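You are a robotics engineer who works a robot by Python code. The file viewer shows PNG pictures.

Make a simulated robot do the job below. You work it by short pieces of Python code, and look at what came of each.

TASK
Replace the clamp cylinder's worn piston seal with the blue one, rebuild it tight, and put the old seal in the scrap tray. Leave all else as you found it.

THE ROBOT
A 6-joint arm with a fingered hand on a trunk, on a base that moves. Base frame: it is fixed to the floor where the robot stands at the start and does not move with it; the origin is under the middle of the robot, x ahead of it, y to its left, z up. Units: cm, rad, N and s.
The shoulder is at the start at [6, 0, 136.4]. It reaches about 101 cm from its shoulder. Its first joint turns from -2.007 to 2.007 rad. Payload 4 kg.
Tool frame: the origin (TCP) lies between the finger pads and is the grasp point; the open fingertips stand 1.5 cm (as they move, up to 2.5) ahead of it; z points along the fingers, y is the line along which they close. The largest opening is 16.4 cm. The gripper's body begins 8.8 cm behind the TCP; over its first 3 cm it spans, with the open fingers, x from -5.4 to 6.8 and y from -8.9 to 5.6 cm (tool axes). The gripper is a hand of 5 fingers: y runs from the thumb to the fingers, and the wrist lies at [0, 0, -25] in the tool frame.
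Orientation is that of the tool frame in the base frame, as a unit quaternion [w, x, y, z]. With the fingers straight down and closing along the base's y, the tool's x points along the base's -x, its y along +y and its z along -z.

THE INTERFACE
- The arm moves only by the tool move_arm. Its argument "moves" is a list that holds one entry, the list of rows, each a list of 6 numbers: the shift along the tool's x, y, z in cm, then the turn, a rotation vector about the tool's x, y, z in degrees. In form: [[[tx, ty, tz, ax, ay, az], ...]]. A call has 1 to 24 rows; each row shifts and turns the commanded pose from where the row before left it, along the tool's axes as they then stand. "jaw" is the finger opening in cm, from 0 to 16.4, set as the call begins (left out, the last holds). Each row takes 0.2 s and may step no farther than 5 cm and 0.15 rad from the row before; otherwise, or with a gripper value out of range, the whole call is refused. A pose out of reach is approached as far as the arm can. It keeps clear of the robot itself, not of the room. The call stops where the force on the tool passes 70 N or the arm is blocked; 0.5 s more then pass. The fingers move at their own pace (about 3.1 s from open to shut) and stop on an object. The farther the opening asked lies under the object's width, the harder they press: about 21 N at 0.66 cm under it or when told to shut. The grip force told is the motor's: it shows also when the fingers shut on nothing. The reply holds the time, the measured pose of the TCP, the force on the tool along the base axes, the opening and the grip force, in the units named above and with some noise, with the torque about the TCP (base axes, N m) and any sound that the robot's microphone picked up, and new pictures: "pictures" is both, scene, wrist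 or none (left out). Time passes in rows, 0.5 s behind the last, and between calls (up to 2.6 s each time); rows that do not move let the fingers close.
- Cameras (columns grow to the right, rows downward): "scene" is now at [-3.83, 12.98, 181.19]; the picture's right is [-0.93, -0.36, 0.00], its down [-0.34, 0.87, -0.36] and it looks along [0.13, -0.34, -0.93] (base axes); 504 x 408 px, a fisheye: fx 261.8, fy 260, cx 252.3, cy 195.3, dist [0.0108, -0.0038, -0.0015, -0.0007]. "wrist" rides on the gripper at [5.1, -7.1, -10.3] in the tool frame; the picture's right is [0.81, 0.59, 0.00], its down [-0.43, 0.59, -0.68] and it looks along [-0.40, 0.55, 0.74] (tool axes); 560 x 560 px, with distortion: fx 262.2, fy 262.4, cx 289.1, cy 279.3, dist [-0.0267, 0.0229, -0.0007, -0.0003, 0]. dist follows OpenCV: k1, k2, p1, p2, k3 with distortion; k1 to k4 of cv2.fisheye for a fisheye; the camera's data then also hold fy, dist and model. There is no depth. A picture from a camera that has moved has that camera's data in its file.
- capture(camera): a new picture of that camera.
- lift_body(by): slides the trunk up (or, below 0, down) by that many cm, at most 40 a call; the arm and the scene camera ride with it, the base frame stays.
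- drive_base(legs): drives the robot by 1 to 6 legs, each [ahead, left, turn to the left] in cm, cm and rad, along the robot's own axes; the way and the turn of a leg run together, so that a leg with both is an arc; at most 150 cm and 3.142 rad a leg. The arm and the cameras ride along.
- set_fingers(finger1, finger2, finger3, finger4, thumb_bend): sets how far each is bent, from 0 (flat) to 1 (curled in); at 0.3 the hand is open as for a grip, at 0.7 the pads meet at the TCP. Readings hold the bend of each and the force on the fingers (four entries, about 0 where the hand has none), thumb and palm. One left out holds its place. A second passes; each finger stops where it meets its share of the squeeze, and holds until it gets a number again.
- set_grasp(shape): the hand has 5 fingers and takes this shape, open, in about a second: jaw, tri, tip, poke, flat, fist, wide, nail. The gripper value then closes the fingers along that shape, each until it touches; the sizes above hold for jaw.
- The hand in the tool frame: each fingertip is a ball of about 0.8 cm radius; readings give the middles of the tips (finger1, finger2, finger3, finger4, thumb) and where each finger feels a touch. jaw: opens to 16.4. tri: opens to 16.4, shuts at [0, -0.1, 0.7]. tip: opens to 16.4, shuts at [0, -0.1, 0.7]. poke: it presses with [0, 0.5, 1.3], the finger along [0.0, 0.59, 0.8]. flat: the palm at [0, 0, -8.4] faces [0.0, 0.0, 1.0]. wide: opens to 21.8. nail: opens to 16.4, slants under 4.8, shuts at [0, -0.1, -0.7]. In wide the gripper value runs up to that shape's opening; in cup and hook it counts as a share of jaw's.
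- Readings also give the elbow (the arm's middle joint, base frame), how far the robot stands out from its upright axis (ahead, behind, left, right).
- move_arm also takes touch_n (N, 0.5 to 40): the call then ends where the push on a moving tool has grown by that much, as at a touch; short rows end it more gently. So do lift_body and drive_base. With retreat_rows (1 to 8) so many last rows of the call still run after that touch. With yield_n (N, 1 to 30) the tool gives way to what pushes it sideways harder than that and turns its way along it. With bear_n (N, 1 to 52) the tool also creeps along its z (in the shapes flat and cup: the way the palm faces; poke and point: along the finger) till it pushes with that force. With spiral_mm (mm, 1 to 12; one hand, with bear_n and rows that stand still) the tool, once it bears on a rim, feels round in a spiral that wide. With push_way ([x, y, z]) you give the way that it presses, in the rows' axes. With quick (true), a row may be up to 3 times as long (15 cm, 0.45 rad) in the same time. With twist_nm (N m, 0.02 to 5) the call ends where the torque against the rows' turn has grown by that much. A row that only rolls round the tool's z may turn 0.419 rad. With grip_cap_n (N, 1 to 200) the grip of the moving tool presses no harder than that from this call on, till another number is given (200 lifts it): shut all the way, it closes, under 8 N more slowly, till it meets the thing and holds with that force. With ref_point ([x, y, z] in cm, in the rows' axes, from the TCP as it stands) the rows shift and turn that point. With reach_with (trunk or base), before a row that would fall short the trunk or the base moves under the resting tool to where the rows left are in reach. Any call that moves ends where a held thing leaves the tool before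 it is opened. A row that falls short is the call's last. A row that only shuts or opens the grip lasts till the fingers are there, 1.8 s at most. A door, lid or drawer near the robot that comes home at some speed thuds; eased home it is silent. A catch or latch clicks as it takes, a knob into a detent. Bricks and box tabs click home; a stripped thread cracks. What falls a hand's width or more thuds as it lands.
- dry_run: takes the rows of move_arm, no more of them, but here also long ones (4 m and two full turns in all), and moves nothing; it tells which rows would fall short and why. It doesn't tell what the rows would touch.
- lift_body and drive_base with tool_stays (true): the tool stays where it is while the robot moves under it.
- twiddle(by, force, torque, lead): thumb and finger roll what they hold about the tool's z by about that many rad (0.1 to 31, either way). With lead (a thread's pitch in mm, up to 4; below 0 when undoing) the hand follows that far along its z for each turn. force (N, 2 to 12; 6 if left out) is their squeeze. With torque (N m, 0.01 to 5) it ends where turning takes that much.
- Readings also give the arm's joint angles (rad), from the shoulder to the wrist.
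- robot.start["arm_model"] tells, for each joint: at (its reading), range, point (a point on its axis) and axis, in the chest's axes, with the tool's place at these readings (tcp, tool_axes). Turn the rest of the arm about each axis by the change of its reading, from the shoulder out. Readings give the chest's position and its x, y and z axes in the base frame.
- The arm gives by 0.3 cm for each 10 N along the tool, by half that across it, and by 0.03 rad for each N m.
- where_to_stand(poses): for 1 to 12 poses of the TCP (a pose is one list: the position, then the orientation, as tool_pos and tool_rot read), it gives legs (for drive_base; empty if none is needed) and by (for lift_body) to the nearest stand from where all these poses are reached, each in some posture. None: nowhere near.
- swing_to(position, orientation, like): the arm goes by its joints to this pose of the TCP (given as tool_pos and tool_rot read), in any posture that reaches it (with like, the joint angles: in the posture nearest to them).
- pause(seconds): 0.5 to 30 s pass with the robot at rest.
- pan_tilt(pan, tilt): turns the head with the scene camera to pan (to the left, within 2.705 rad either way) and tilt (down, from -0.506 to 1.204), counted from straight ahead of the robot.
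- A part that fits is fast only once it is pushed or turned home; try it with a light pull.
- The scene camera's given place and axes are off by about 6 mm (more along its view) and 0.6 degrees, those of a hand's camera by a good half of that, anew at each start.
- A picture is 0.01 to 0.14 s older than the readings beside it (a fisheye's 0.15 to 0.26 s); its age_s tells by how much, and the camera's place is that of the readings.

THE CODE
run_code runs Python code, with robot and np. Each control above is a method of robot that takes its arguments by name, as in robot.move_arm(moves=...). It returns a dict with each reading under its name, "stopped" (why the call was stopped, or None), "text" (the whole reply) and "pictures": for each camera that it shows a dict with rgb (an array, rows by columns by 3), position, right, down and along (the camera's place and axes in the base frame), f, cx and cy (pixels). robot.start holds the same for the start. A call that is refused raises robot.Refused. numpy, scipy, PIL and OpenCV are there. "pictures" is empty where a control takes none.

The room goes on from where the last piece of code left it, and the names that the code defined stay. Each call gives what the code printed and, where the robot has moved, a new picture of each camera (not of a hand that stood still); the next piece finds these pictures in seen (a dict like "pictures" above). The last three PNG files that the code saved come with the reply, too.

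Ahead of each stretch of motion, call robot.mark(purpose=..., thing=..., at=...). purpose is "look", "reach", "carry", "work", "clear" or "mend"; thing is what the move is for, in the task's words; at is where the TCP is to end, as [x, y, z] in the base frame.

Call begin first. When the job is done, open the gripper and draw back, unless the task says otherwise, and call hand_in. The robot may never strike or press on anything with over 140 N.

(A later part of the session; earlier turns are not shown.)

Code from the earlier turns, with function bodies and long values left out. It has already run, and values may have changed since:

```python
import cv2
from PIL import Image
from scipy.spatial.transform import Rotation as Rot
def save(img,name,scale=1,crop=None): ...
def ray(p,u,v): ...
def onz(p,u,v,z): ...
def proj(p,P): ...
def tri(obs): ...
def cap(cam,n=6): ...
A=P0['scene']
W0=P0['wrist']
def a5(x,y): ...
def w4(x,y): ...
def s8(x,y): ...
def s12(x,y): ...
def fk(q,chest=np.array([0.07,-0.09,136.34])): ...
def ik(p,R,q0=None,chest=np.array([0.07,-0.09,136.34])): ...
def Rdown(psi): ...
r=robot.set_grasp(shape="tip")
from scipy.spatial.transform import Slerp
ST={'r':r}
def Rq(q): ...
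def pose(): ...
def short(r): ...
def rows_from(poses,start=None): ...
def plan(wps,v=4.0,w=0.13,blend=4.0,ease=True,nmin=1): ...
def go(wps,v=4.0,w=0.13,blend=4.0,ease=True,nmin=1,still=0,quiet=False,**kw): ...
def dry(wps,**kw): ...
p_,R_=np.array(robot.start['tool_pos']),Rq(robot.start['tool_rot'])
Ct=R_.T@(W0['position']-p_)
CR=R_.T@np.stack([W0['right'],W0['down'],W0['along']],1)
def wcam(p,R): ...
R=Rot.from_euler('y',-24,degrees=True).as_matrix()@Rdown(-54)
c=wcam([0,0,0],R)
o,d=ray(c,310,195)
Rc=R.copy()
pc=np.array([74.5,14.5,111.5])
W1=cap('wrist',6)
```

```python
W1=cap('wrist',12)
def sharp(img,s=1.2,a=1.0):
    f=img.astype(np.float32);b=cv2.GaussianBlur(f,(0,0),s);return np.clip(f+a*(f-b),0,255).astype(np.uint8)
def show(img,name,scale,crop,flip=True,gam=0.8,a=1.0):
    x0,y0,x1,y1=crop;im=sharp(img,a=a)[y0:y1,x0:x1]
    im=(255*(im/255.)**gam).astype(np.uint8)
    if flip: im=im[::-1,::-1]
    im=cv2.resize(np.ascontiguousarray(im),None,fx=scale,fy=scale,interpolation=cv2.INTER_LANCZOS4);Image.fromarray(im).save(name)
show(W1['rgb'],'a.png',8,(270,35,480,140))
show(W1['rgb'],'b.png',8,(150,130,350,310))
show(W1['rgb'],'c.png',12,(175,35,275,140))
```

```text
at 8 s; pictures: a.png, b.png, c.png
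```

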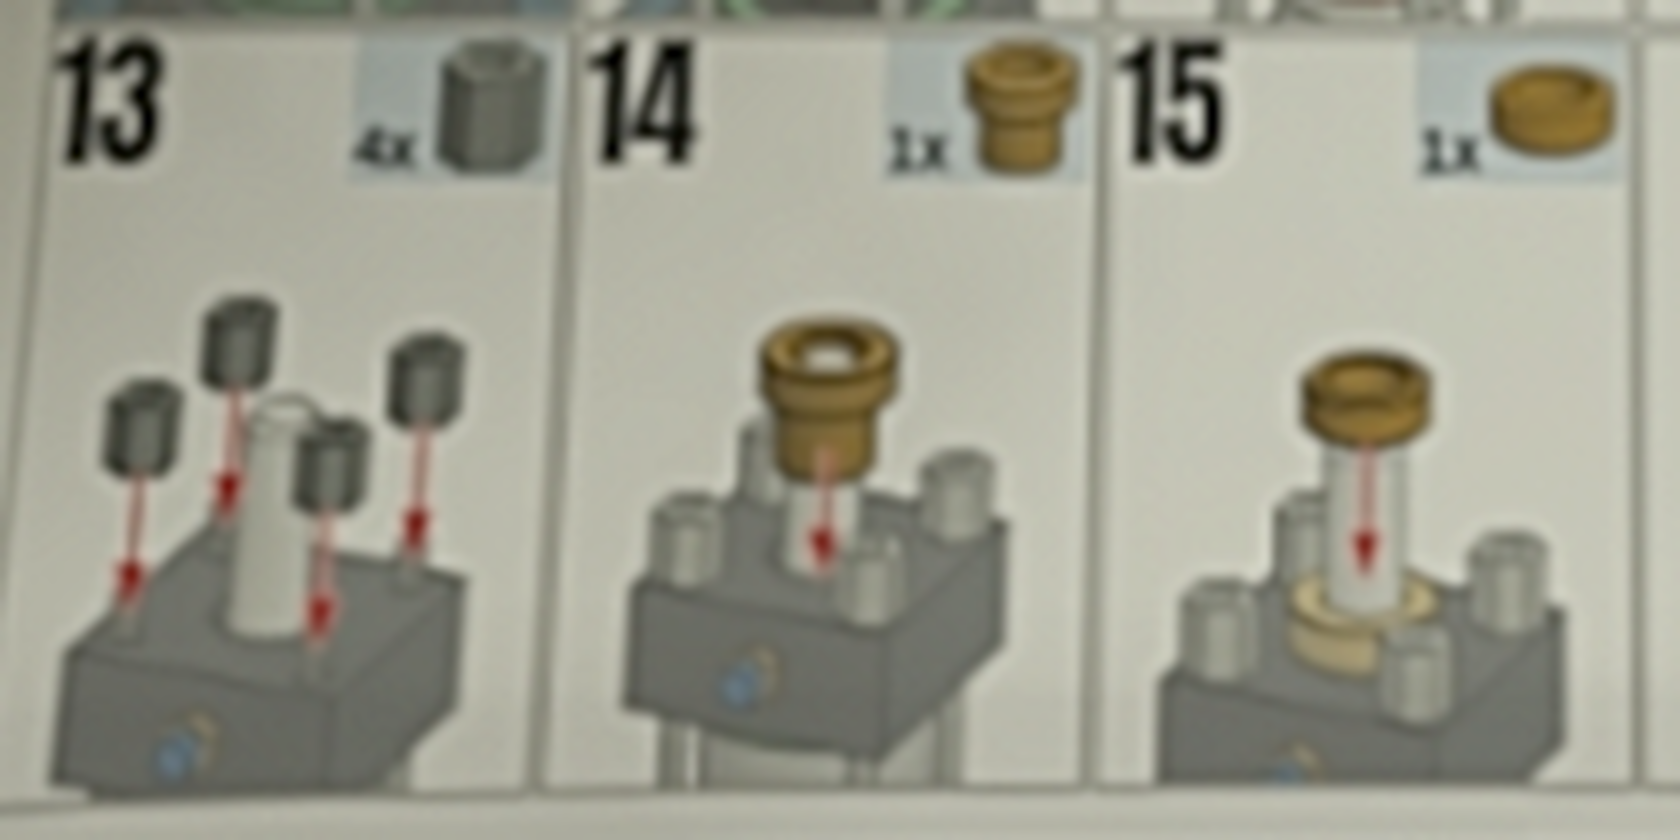

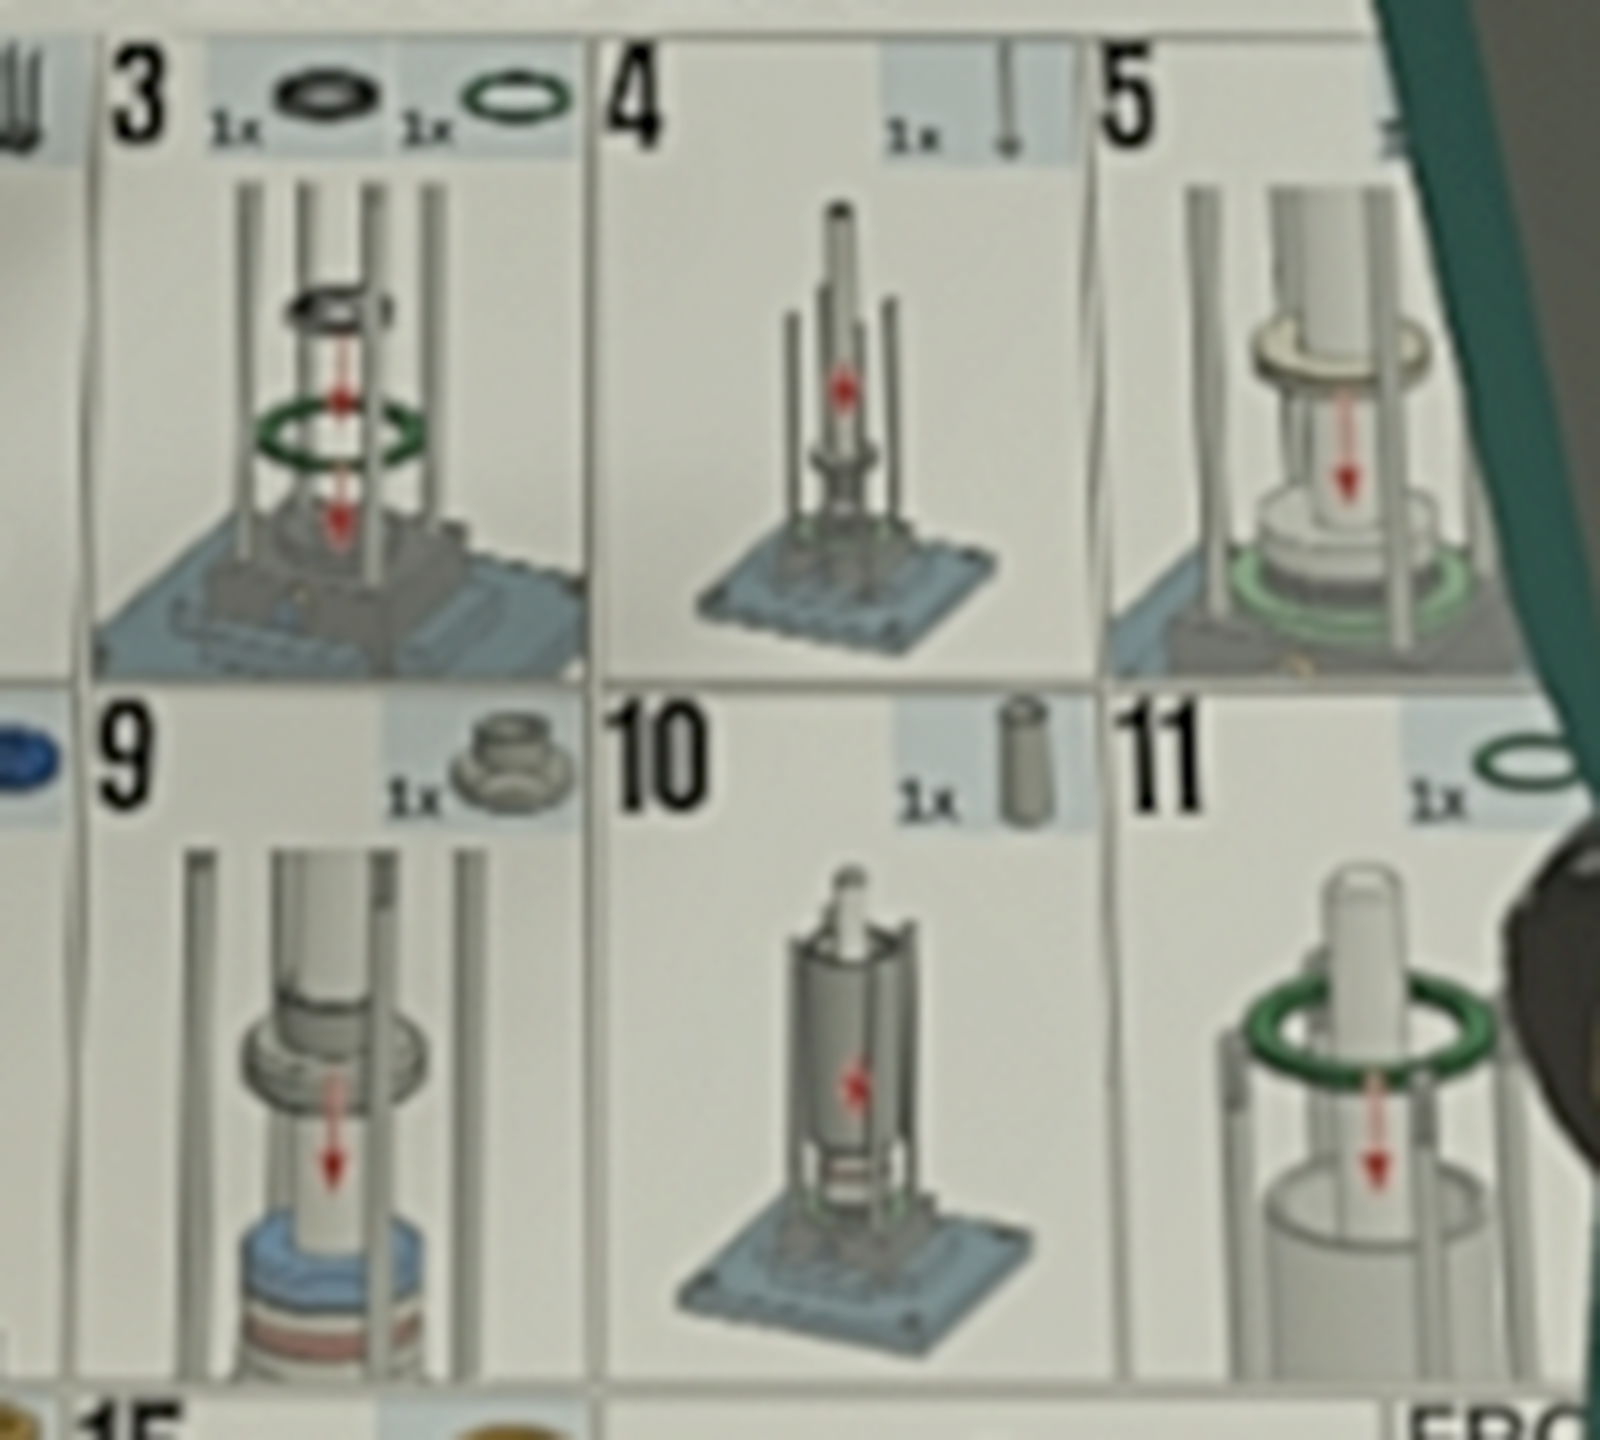

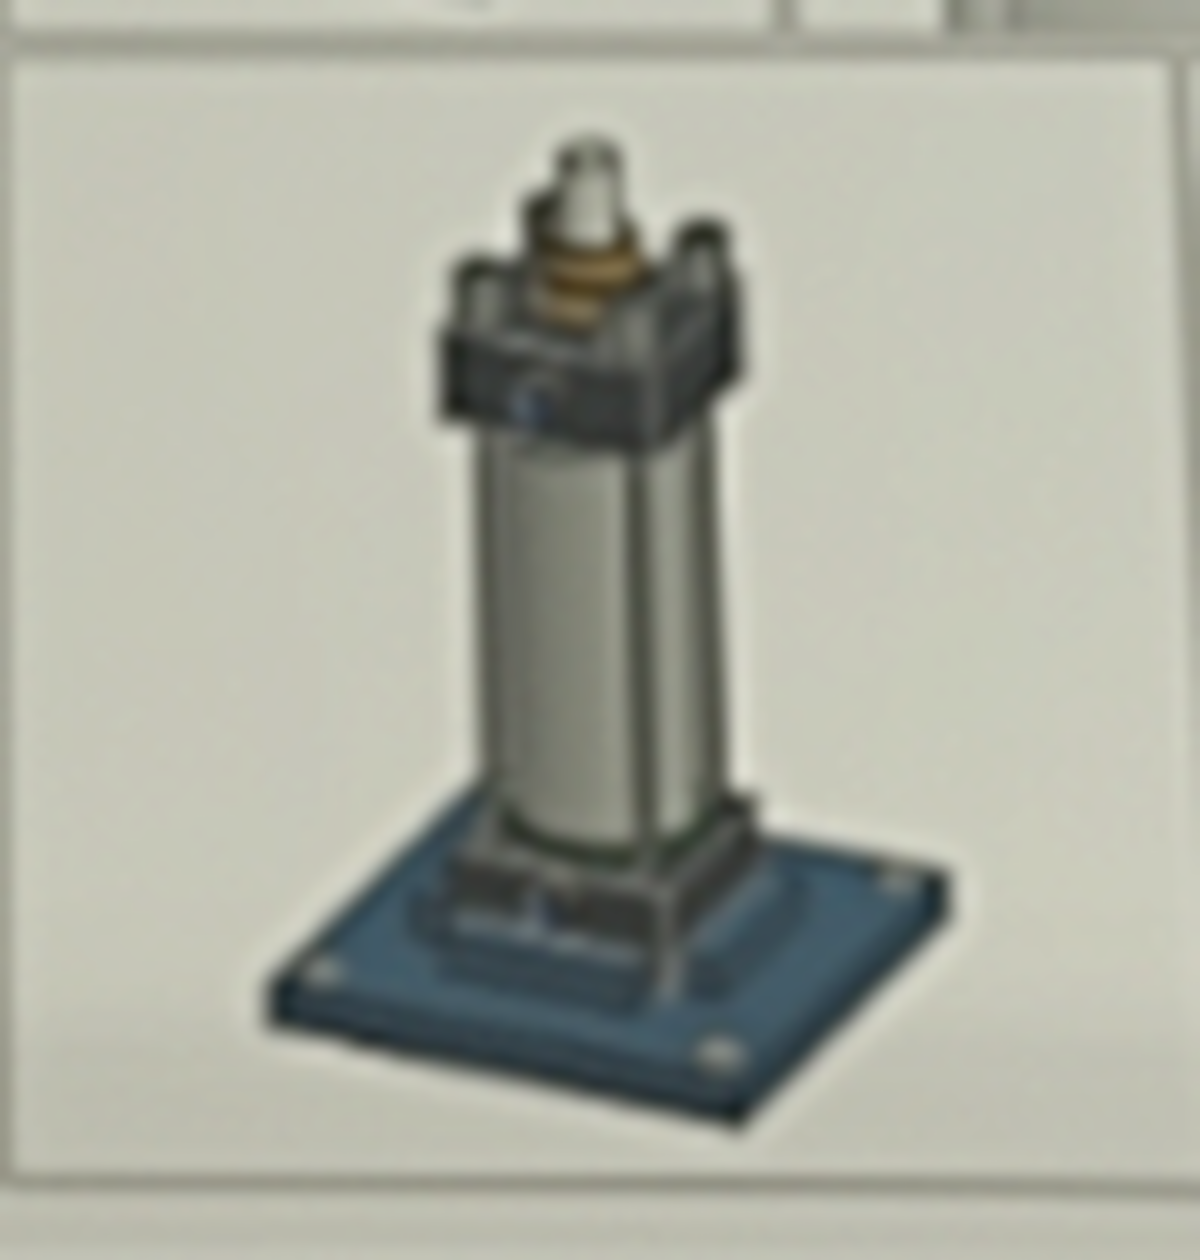

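```python
robot.mark(purpose="reach",thing="clamp cylinder's top",at=[56,-20,110])
go([([63,0,111],Rot.from_euler('y',-10,degrees=True).as_matrix()@Rdown(-62))])
W2=cap('wrist',10)
show(W2['rgb'],'a.png',4,(150,0,500,350))
```

```text
time_s=9.4 | tool_pos=[62.79, -0.04, 110.73] | tool_rot=[0.075, 0.513, 0.854, 0.045] | force=[0.2, -0.4, 0.3] | moment=[0.0, -0.01, 0.02] | grip_width=16.36 | grasp_force=0.1 | finger forces=[0.0, 0.0, 0.2, 0.1, 0.0, 0.0] | stopped=None
   >> joints allow a turn about the tool's z of: [3.491, -2.443]
at 9 s; pictures: scene, wrist, a.png
```

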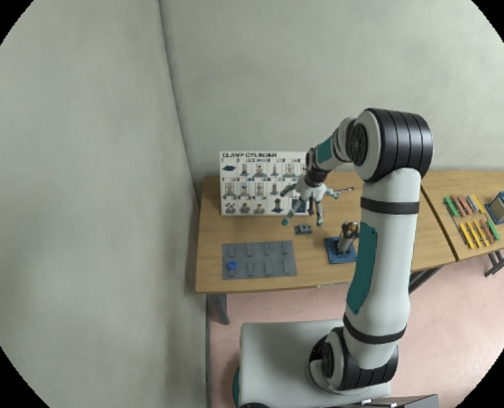

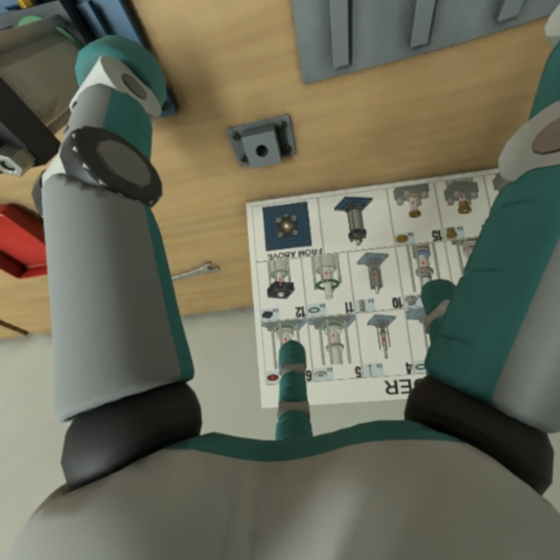

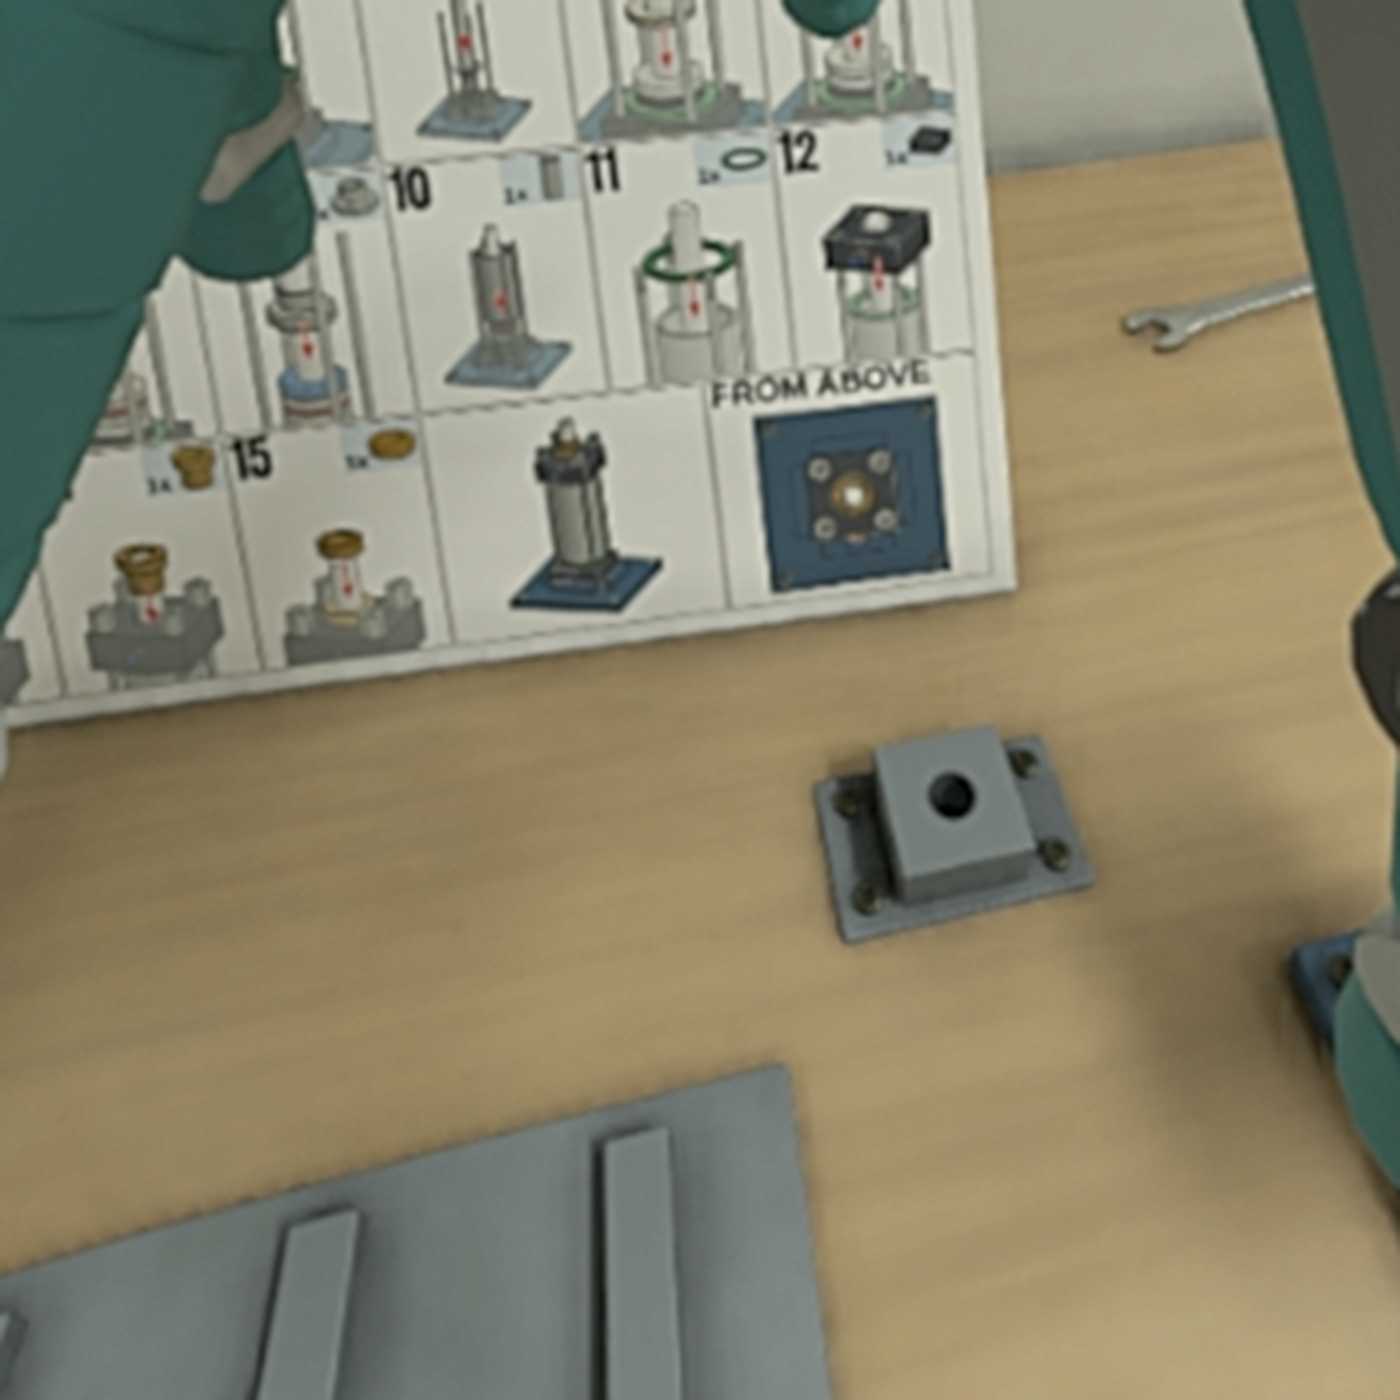

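```python
go([([58,-14,112.5],Rot.from_euler('y',-2,degrees=True).as_matrix()@Rdown(-16)),([56.2,-20,111],Rdown(3))],jaw=7.0)
print(ST['r']['fingertips'])
W3=cap('wrist',10)
show(W3['rgb'],'a.png',4,(130,20,450,340))
```

```text
time_s=12.3 | tool_pos=[56.44, -19.99, 111.01] | tool_rot=[0.0, -0.028, 1.0, 0.001] | force=[-0.3, -0.3, 0.5] | moment=[-0.03, 0.02, 0.02] | grip_width=7.01 | grasp_force=0.1 | finger forces=[0.0, 0.1, 0.0, 0.0, 0.0, 0.1] | stopped=None
   >> joints allow a turn about the tool's z of: [4.887, -0.873]
[[11.08, -3.65, -0.88], [2.46, 3.36, 0.79], [-2.53, 3.33, 0.76], [-11.23, -3.58, -1.09], [0.05, -4.34, 0.62]]
at 12 s; pictures: scene, wrist, a.png
```

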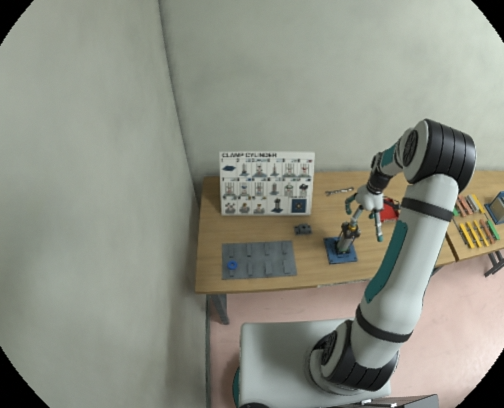

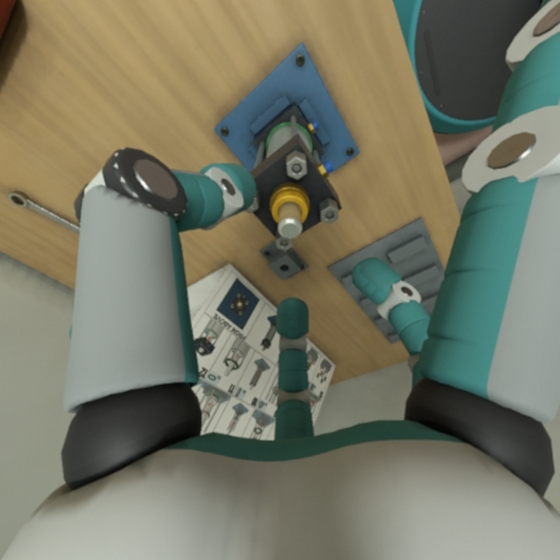

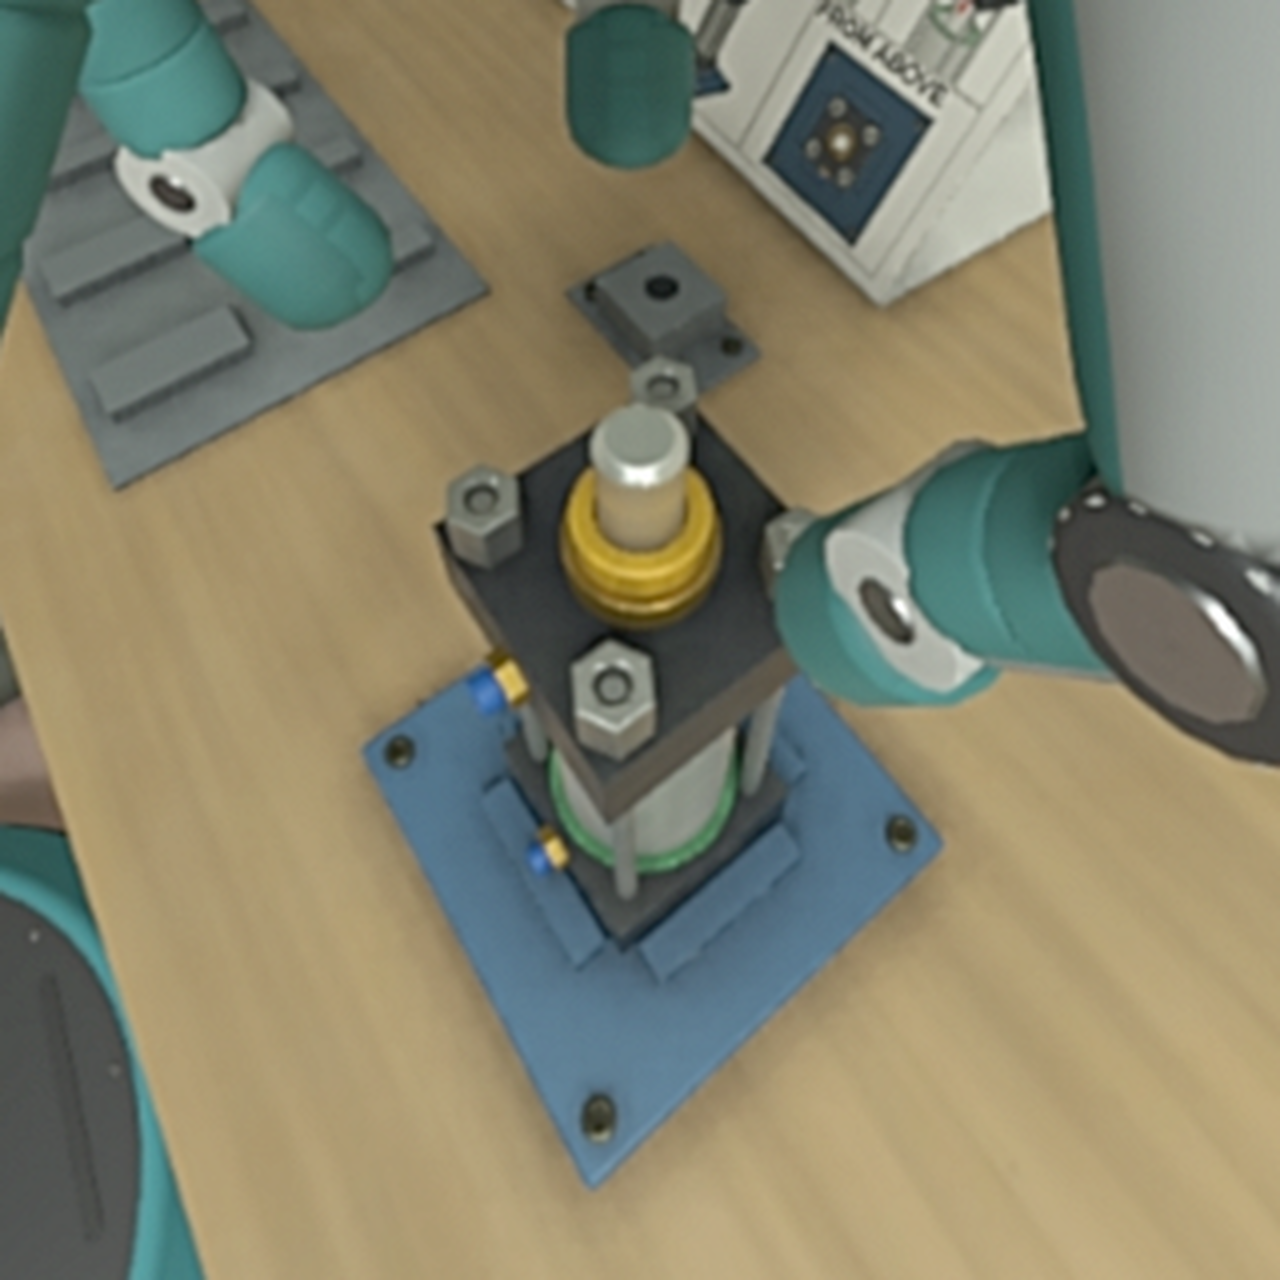

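```python
def fl(crop,s): 
    return lambda X,Y:(crop[2]-0.5-X/s,crop[3]-0.5-Y/s)
f3=fl((130,20,450,340),4);f2=fl((150,0,500,350),4)
pts={'plate nr':[(W3,*f3(592,1188)),(W0,*w4(287,110)),(A,*a5(851,470))],
'plate nl':[(W3,*f3(363,749)),(W0,*w4(479,240))],
'screw nr':[(W3,*f3(598,1116)),(W0,*w4(284,145))],
'screw nl':[(W3,*f3(398,750)),(W0,*w4(453,253))],
'hole':[(W3,*f3(661,287)),(W2,*f2(952,795)),(W0,*w4(350,440))],
'h fl':[(W3,*f3(670,242)),(W2,*f2(873,745))],
'h nl':[(W3,*f3(597,282)),(W2,*f2(900,875))],
'h nr':[(W3,*f3(651,333)),(W2,*f2(1035,850))],
'h fr':[(W3,*f3(726,291)),(W2,*f2(997,727))],
'mat fr':[(W3,*f3(489,290)),(W2,*f2(785,1063)),(W0,*w4(483,413))],
'mat nr':[(W3,*f3(117,489)),(W0,*w4(699,327))],
'card br':[(W3,*f3(884,305)),(W2,*f2(1017,588)),(W1,55,28)],
'port top':[(W3,*f3(480,693)),(W0,*w4(293,532))],
'port low':[(W3,*f3(540,860)),(W0,*w4(343,248))],
}
for k,o in pts.items():
    X,e=tri(o);print(k,X.round(2),e)
for n,q in dict(nr=(613,686),nl=(481,499),fl=(662,387),rod=(640,440)).items():
    print(n,[onz(W3,*f3(*q),z).round(2) for z in (102,103,104,105)])
p,R=pose()
tips=np.array(ST['r']['fingertips'])
uv=proj(W3,p+tips@R.T);print(uv)
im=cv2.resize(W3['rgb'],None,fx=3,fy=3,interpolation=cv2.INTER_CUBIC)
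for t,(u,v) in zip(tips,uv):
    c=p+R@t;d=c-W3['position'];d/=np.linalg.norm(d);a=np.cross(d,[0,0,1]);a/=np.linalg.norm(a);b=np.cross(d,a)
    th=np.linspace(0,6.283,60);q=proj(W3,c+0.8*(np.outer(np.cos(th),a)+np.outer(np.sin(th),b)))
    cv2.polylines(im,[((q+0.5)*3-0.5).round().astype(np.int32)],True,(255,0,0),1)
Image.fromarray(im[300:1200,400:1400]).save('a.png')
show(W2['rgb'],'b.png',8,(0,0,120,200))
```

```text
plate nr [ 50.37 -26.61  85.6 ] [0.3, 0.1, 0.31]
plate nl [ 49.84 -13.51  85.37] [0.14, 0.14]
screw nr [ 51.45 -25.38  86.23] [0.04, 0.04]
screw nl [ 50.77 -14.43  86.24] [0.08, 0.08]
hole [67.89 -3.6  87.15] [0.1, 0.1, 0.19]
h fl [69.83 -1.38 86.87] [0.1, 0.1]
h nl [65.88 -1.54 86.73] [0.05, 0.05]
h nr [65.9  -5.55 87.32] [0.11, 0.11]
h fr [69.78 -5.42 87.33] [0.09, 0.09]
mat fr [62.39  2.28 84.69] [0.09, 0.06, 0.09]
mat nr [45.44  0.74 85.09] [0.04, 0.04]
card br [76.56 -8.27 84.88] [0.09, 0.15, 0.08]
port top [ 52.85 -19.77 100.75] [0.09, 0.09]
port low [ 52.91 -19.84  88.  ] [0.03, 0.03]
nr [array([ 54.79, -21.36, 102.  ]), array([ 54.62, -21.67, 103.  ]), array([ 54.45, -21.99, 104.  ]), array([ 54.28, -22.31, 105.  ])]
nl [array([ 54.5 , -16.72, 102.  ]), array([ 54.34, -17.28, 103.  ]), array([ 54.19, -17.84, 104.  ]), array([ 54.04, -18.4 , 105.  ])]
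fl [array([ 59.12, -16.43, 102.  ]), array([ 58.72, -17.  , 103.  ]), array([ 58.33, -17.58, 104.  ]), array([ 57.93, -18.15, 105.  ])]
rod [array([ 57.98, -17.3 , 102.  ]), array([ 57.64, -17.83, 103.  ]), array([ 57.3 , -18.36, 104.  ]), array([ 56.97, -18.89, 105.  ])]
[[572.79027061  -6.33657627]
 [356.41343938 279.63713652]
 [286.13003996 313.07197718]
 [ 96.60900397 332.22346421]
 [230.16048961 202.90336184]]
at 12 s; pictures: a.png, b.png
```

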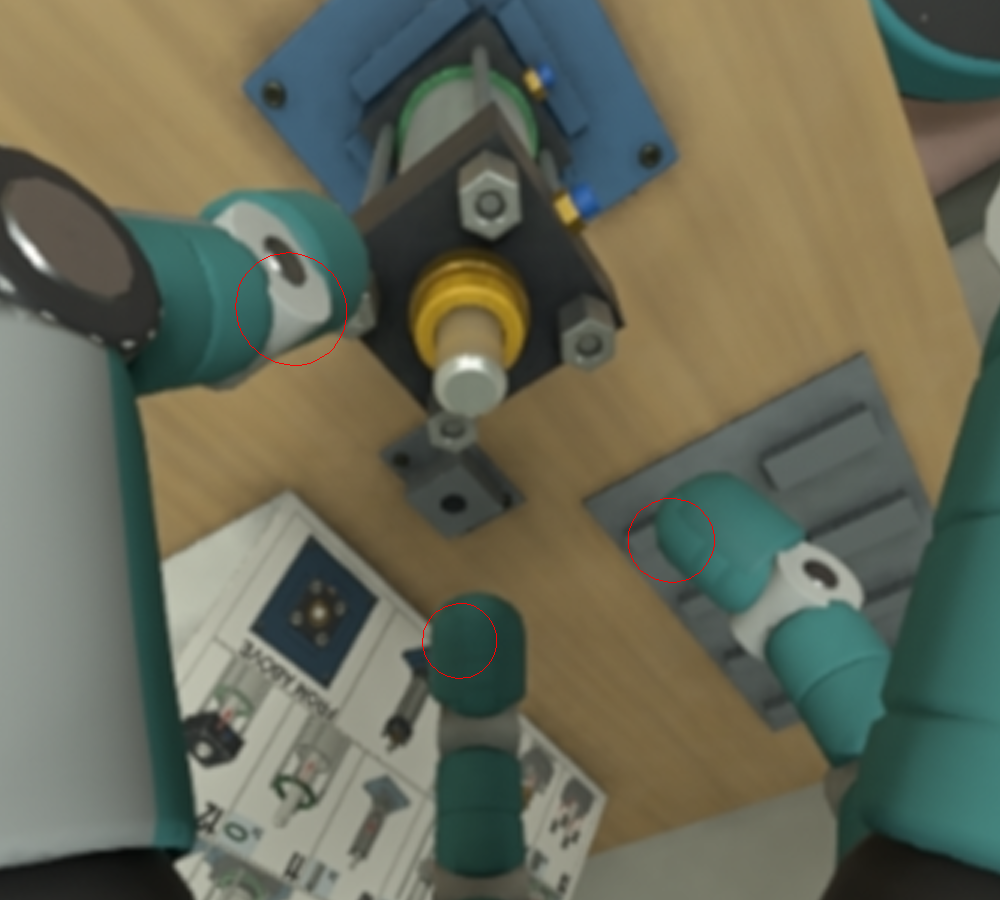

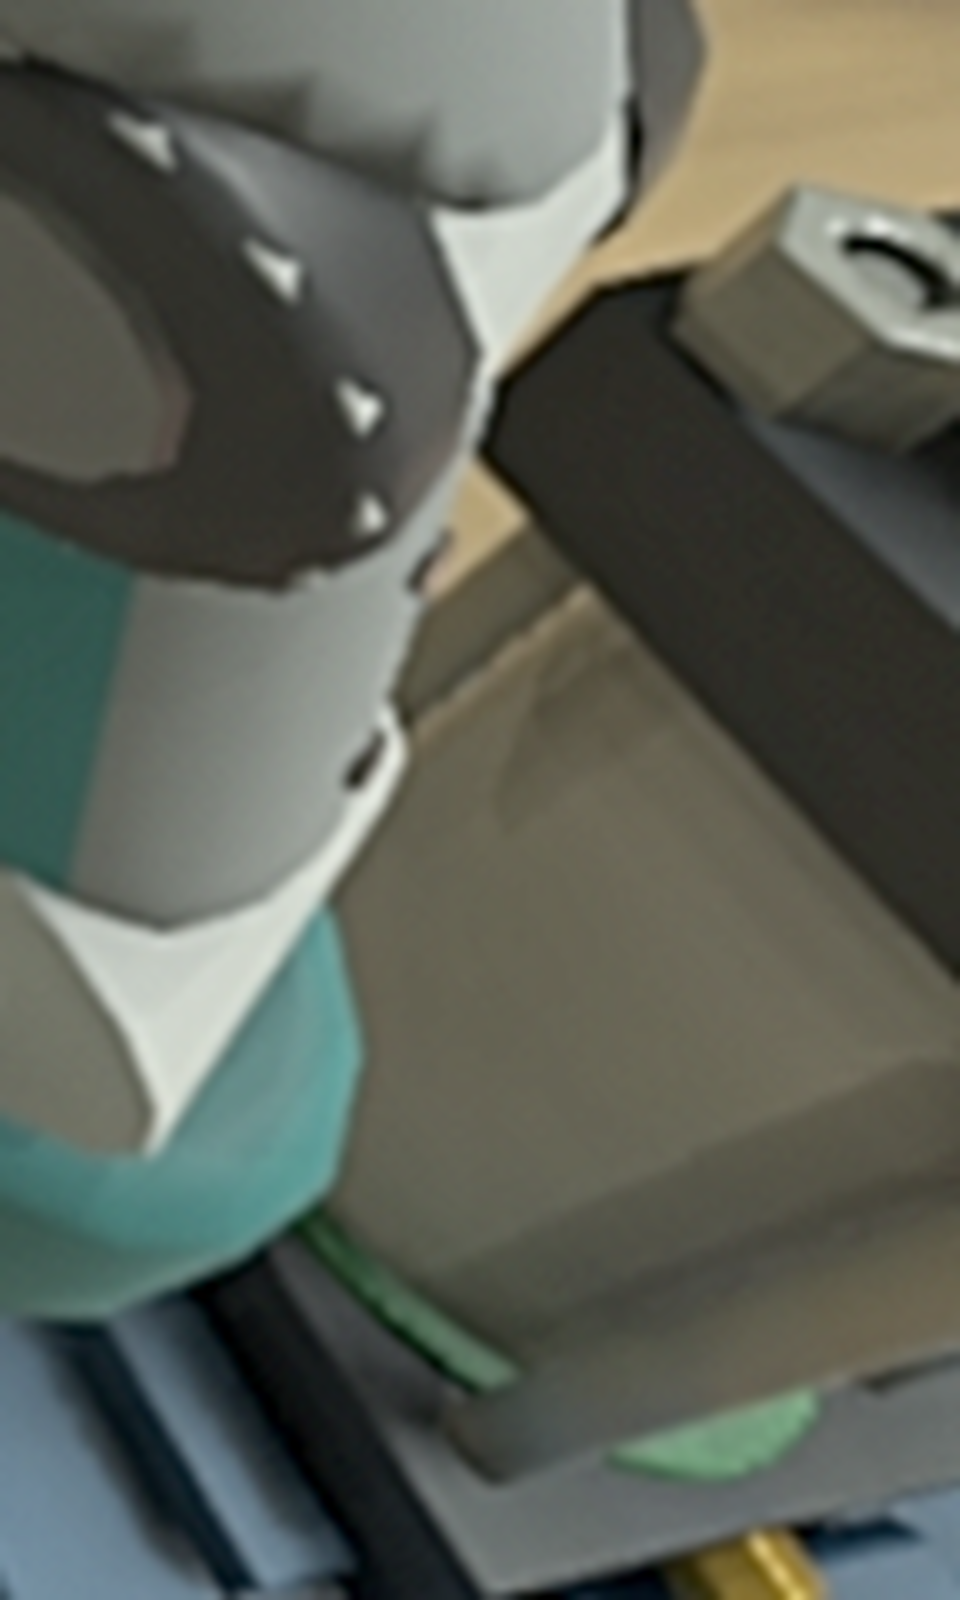

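```python
def grid(p,name,crop,s=10,marks=None,a=0.8,gam=0.8,lines=None):
    x0,y0,x1,y1=crop;im=sharp(p['rgb'],a=a)[y0:y1,x0:x1];im=(255*(im/255.)**gam).astype(np.uint8)
    im=cv2.resize(np.ascontiguousarray(im),None,fx=s,fy=s,interpolation=cv2.INTER_CUBIC)
    T=lambda q:((np.array(q)-[x0,y0]+0.5)*s-0.5)
    for u in range((x0//10+1)*10,x1,10):
        X=int(T([u,0])[0]);cv2.line(im,(X,0),(X,8),(255,255,0),1);cv2.putText(im,str(u),(X-12,20),0,0.4,(255,255,0),1)
    for v in range((y0//10+1)*10,y1,10):
        Y=int(T([0,v])[1]);cv2.line(im,(0,Y),(8,Y),(255,255,0),1);cv2.putText(im,str(v),(10,Y+4),0,0.4,(255,255,0),1)
    if marks is not None:
        for q in marks: cv2.drawMarker(im,tuple(int(round(t)) for t in T(q)),(255,0,0),cv2.MARKER_CROSS,12,1)
    if lines is not None:
        for L in lines: cv2.polylines(im,[(T(L)*16).round().astype(np.int32)],False,(255,0,0),1,cv2.LINE_AA,4)
    if name: Image.fromarray(im).save(name)
    return im
def gp(crop,s): return lambda X,Y:(crop[0]+X/s-0.5,crop[1]+Y/s-0.5)
grid(W3,'a.png',(240,95,350,285),8)
grid(W0,'b.png',(180,300,280,440),10,gam=0.6)
grid(W3,'c.png',(320,200,450,350),10)
```

```text
at 12 s; pictures: a.png, b.png, c.png
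```

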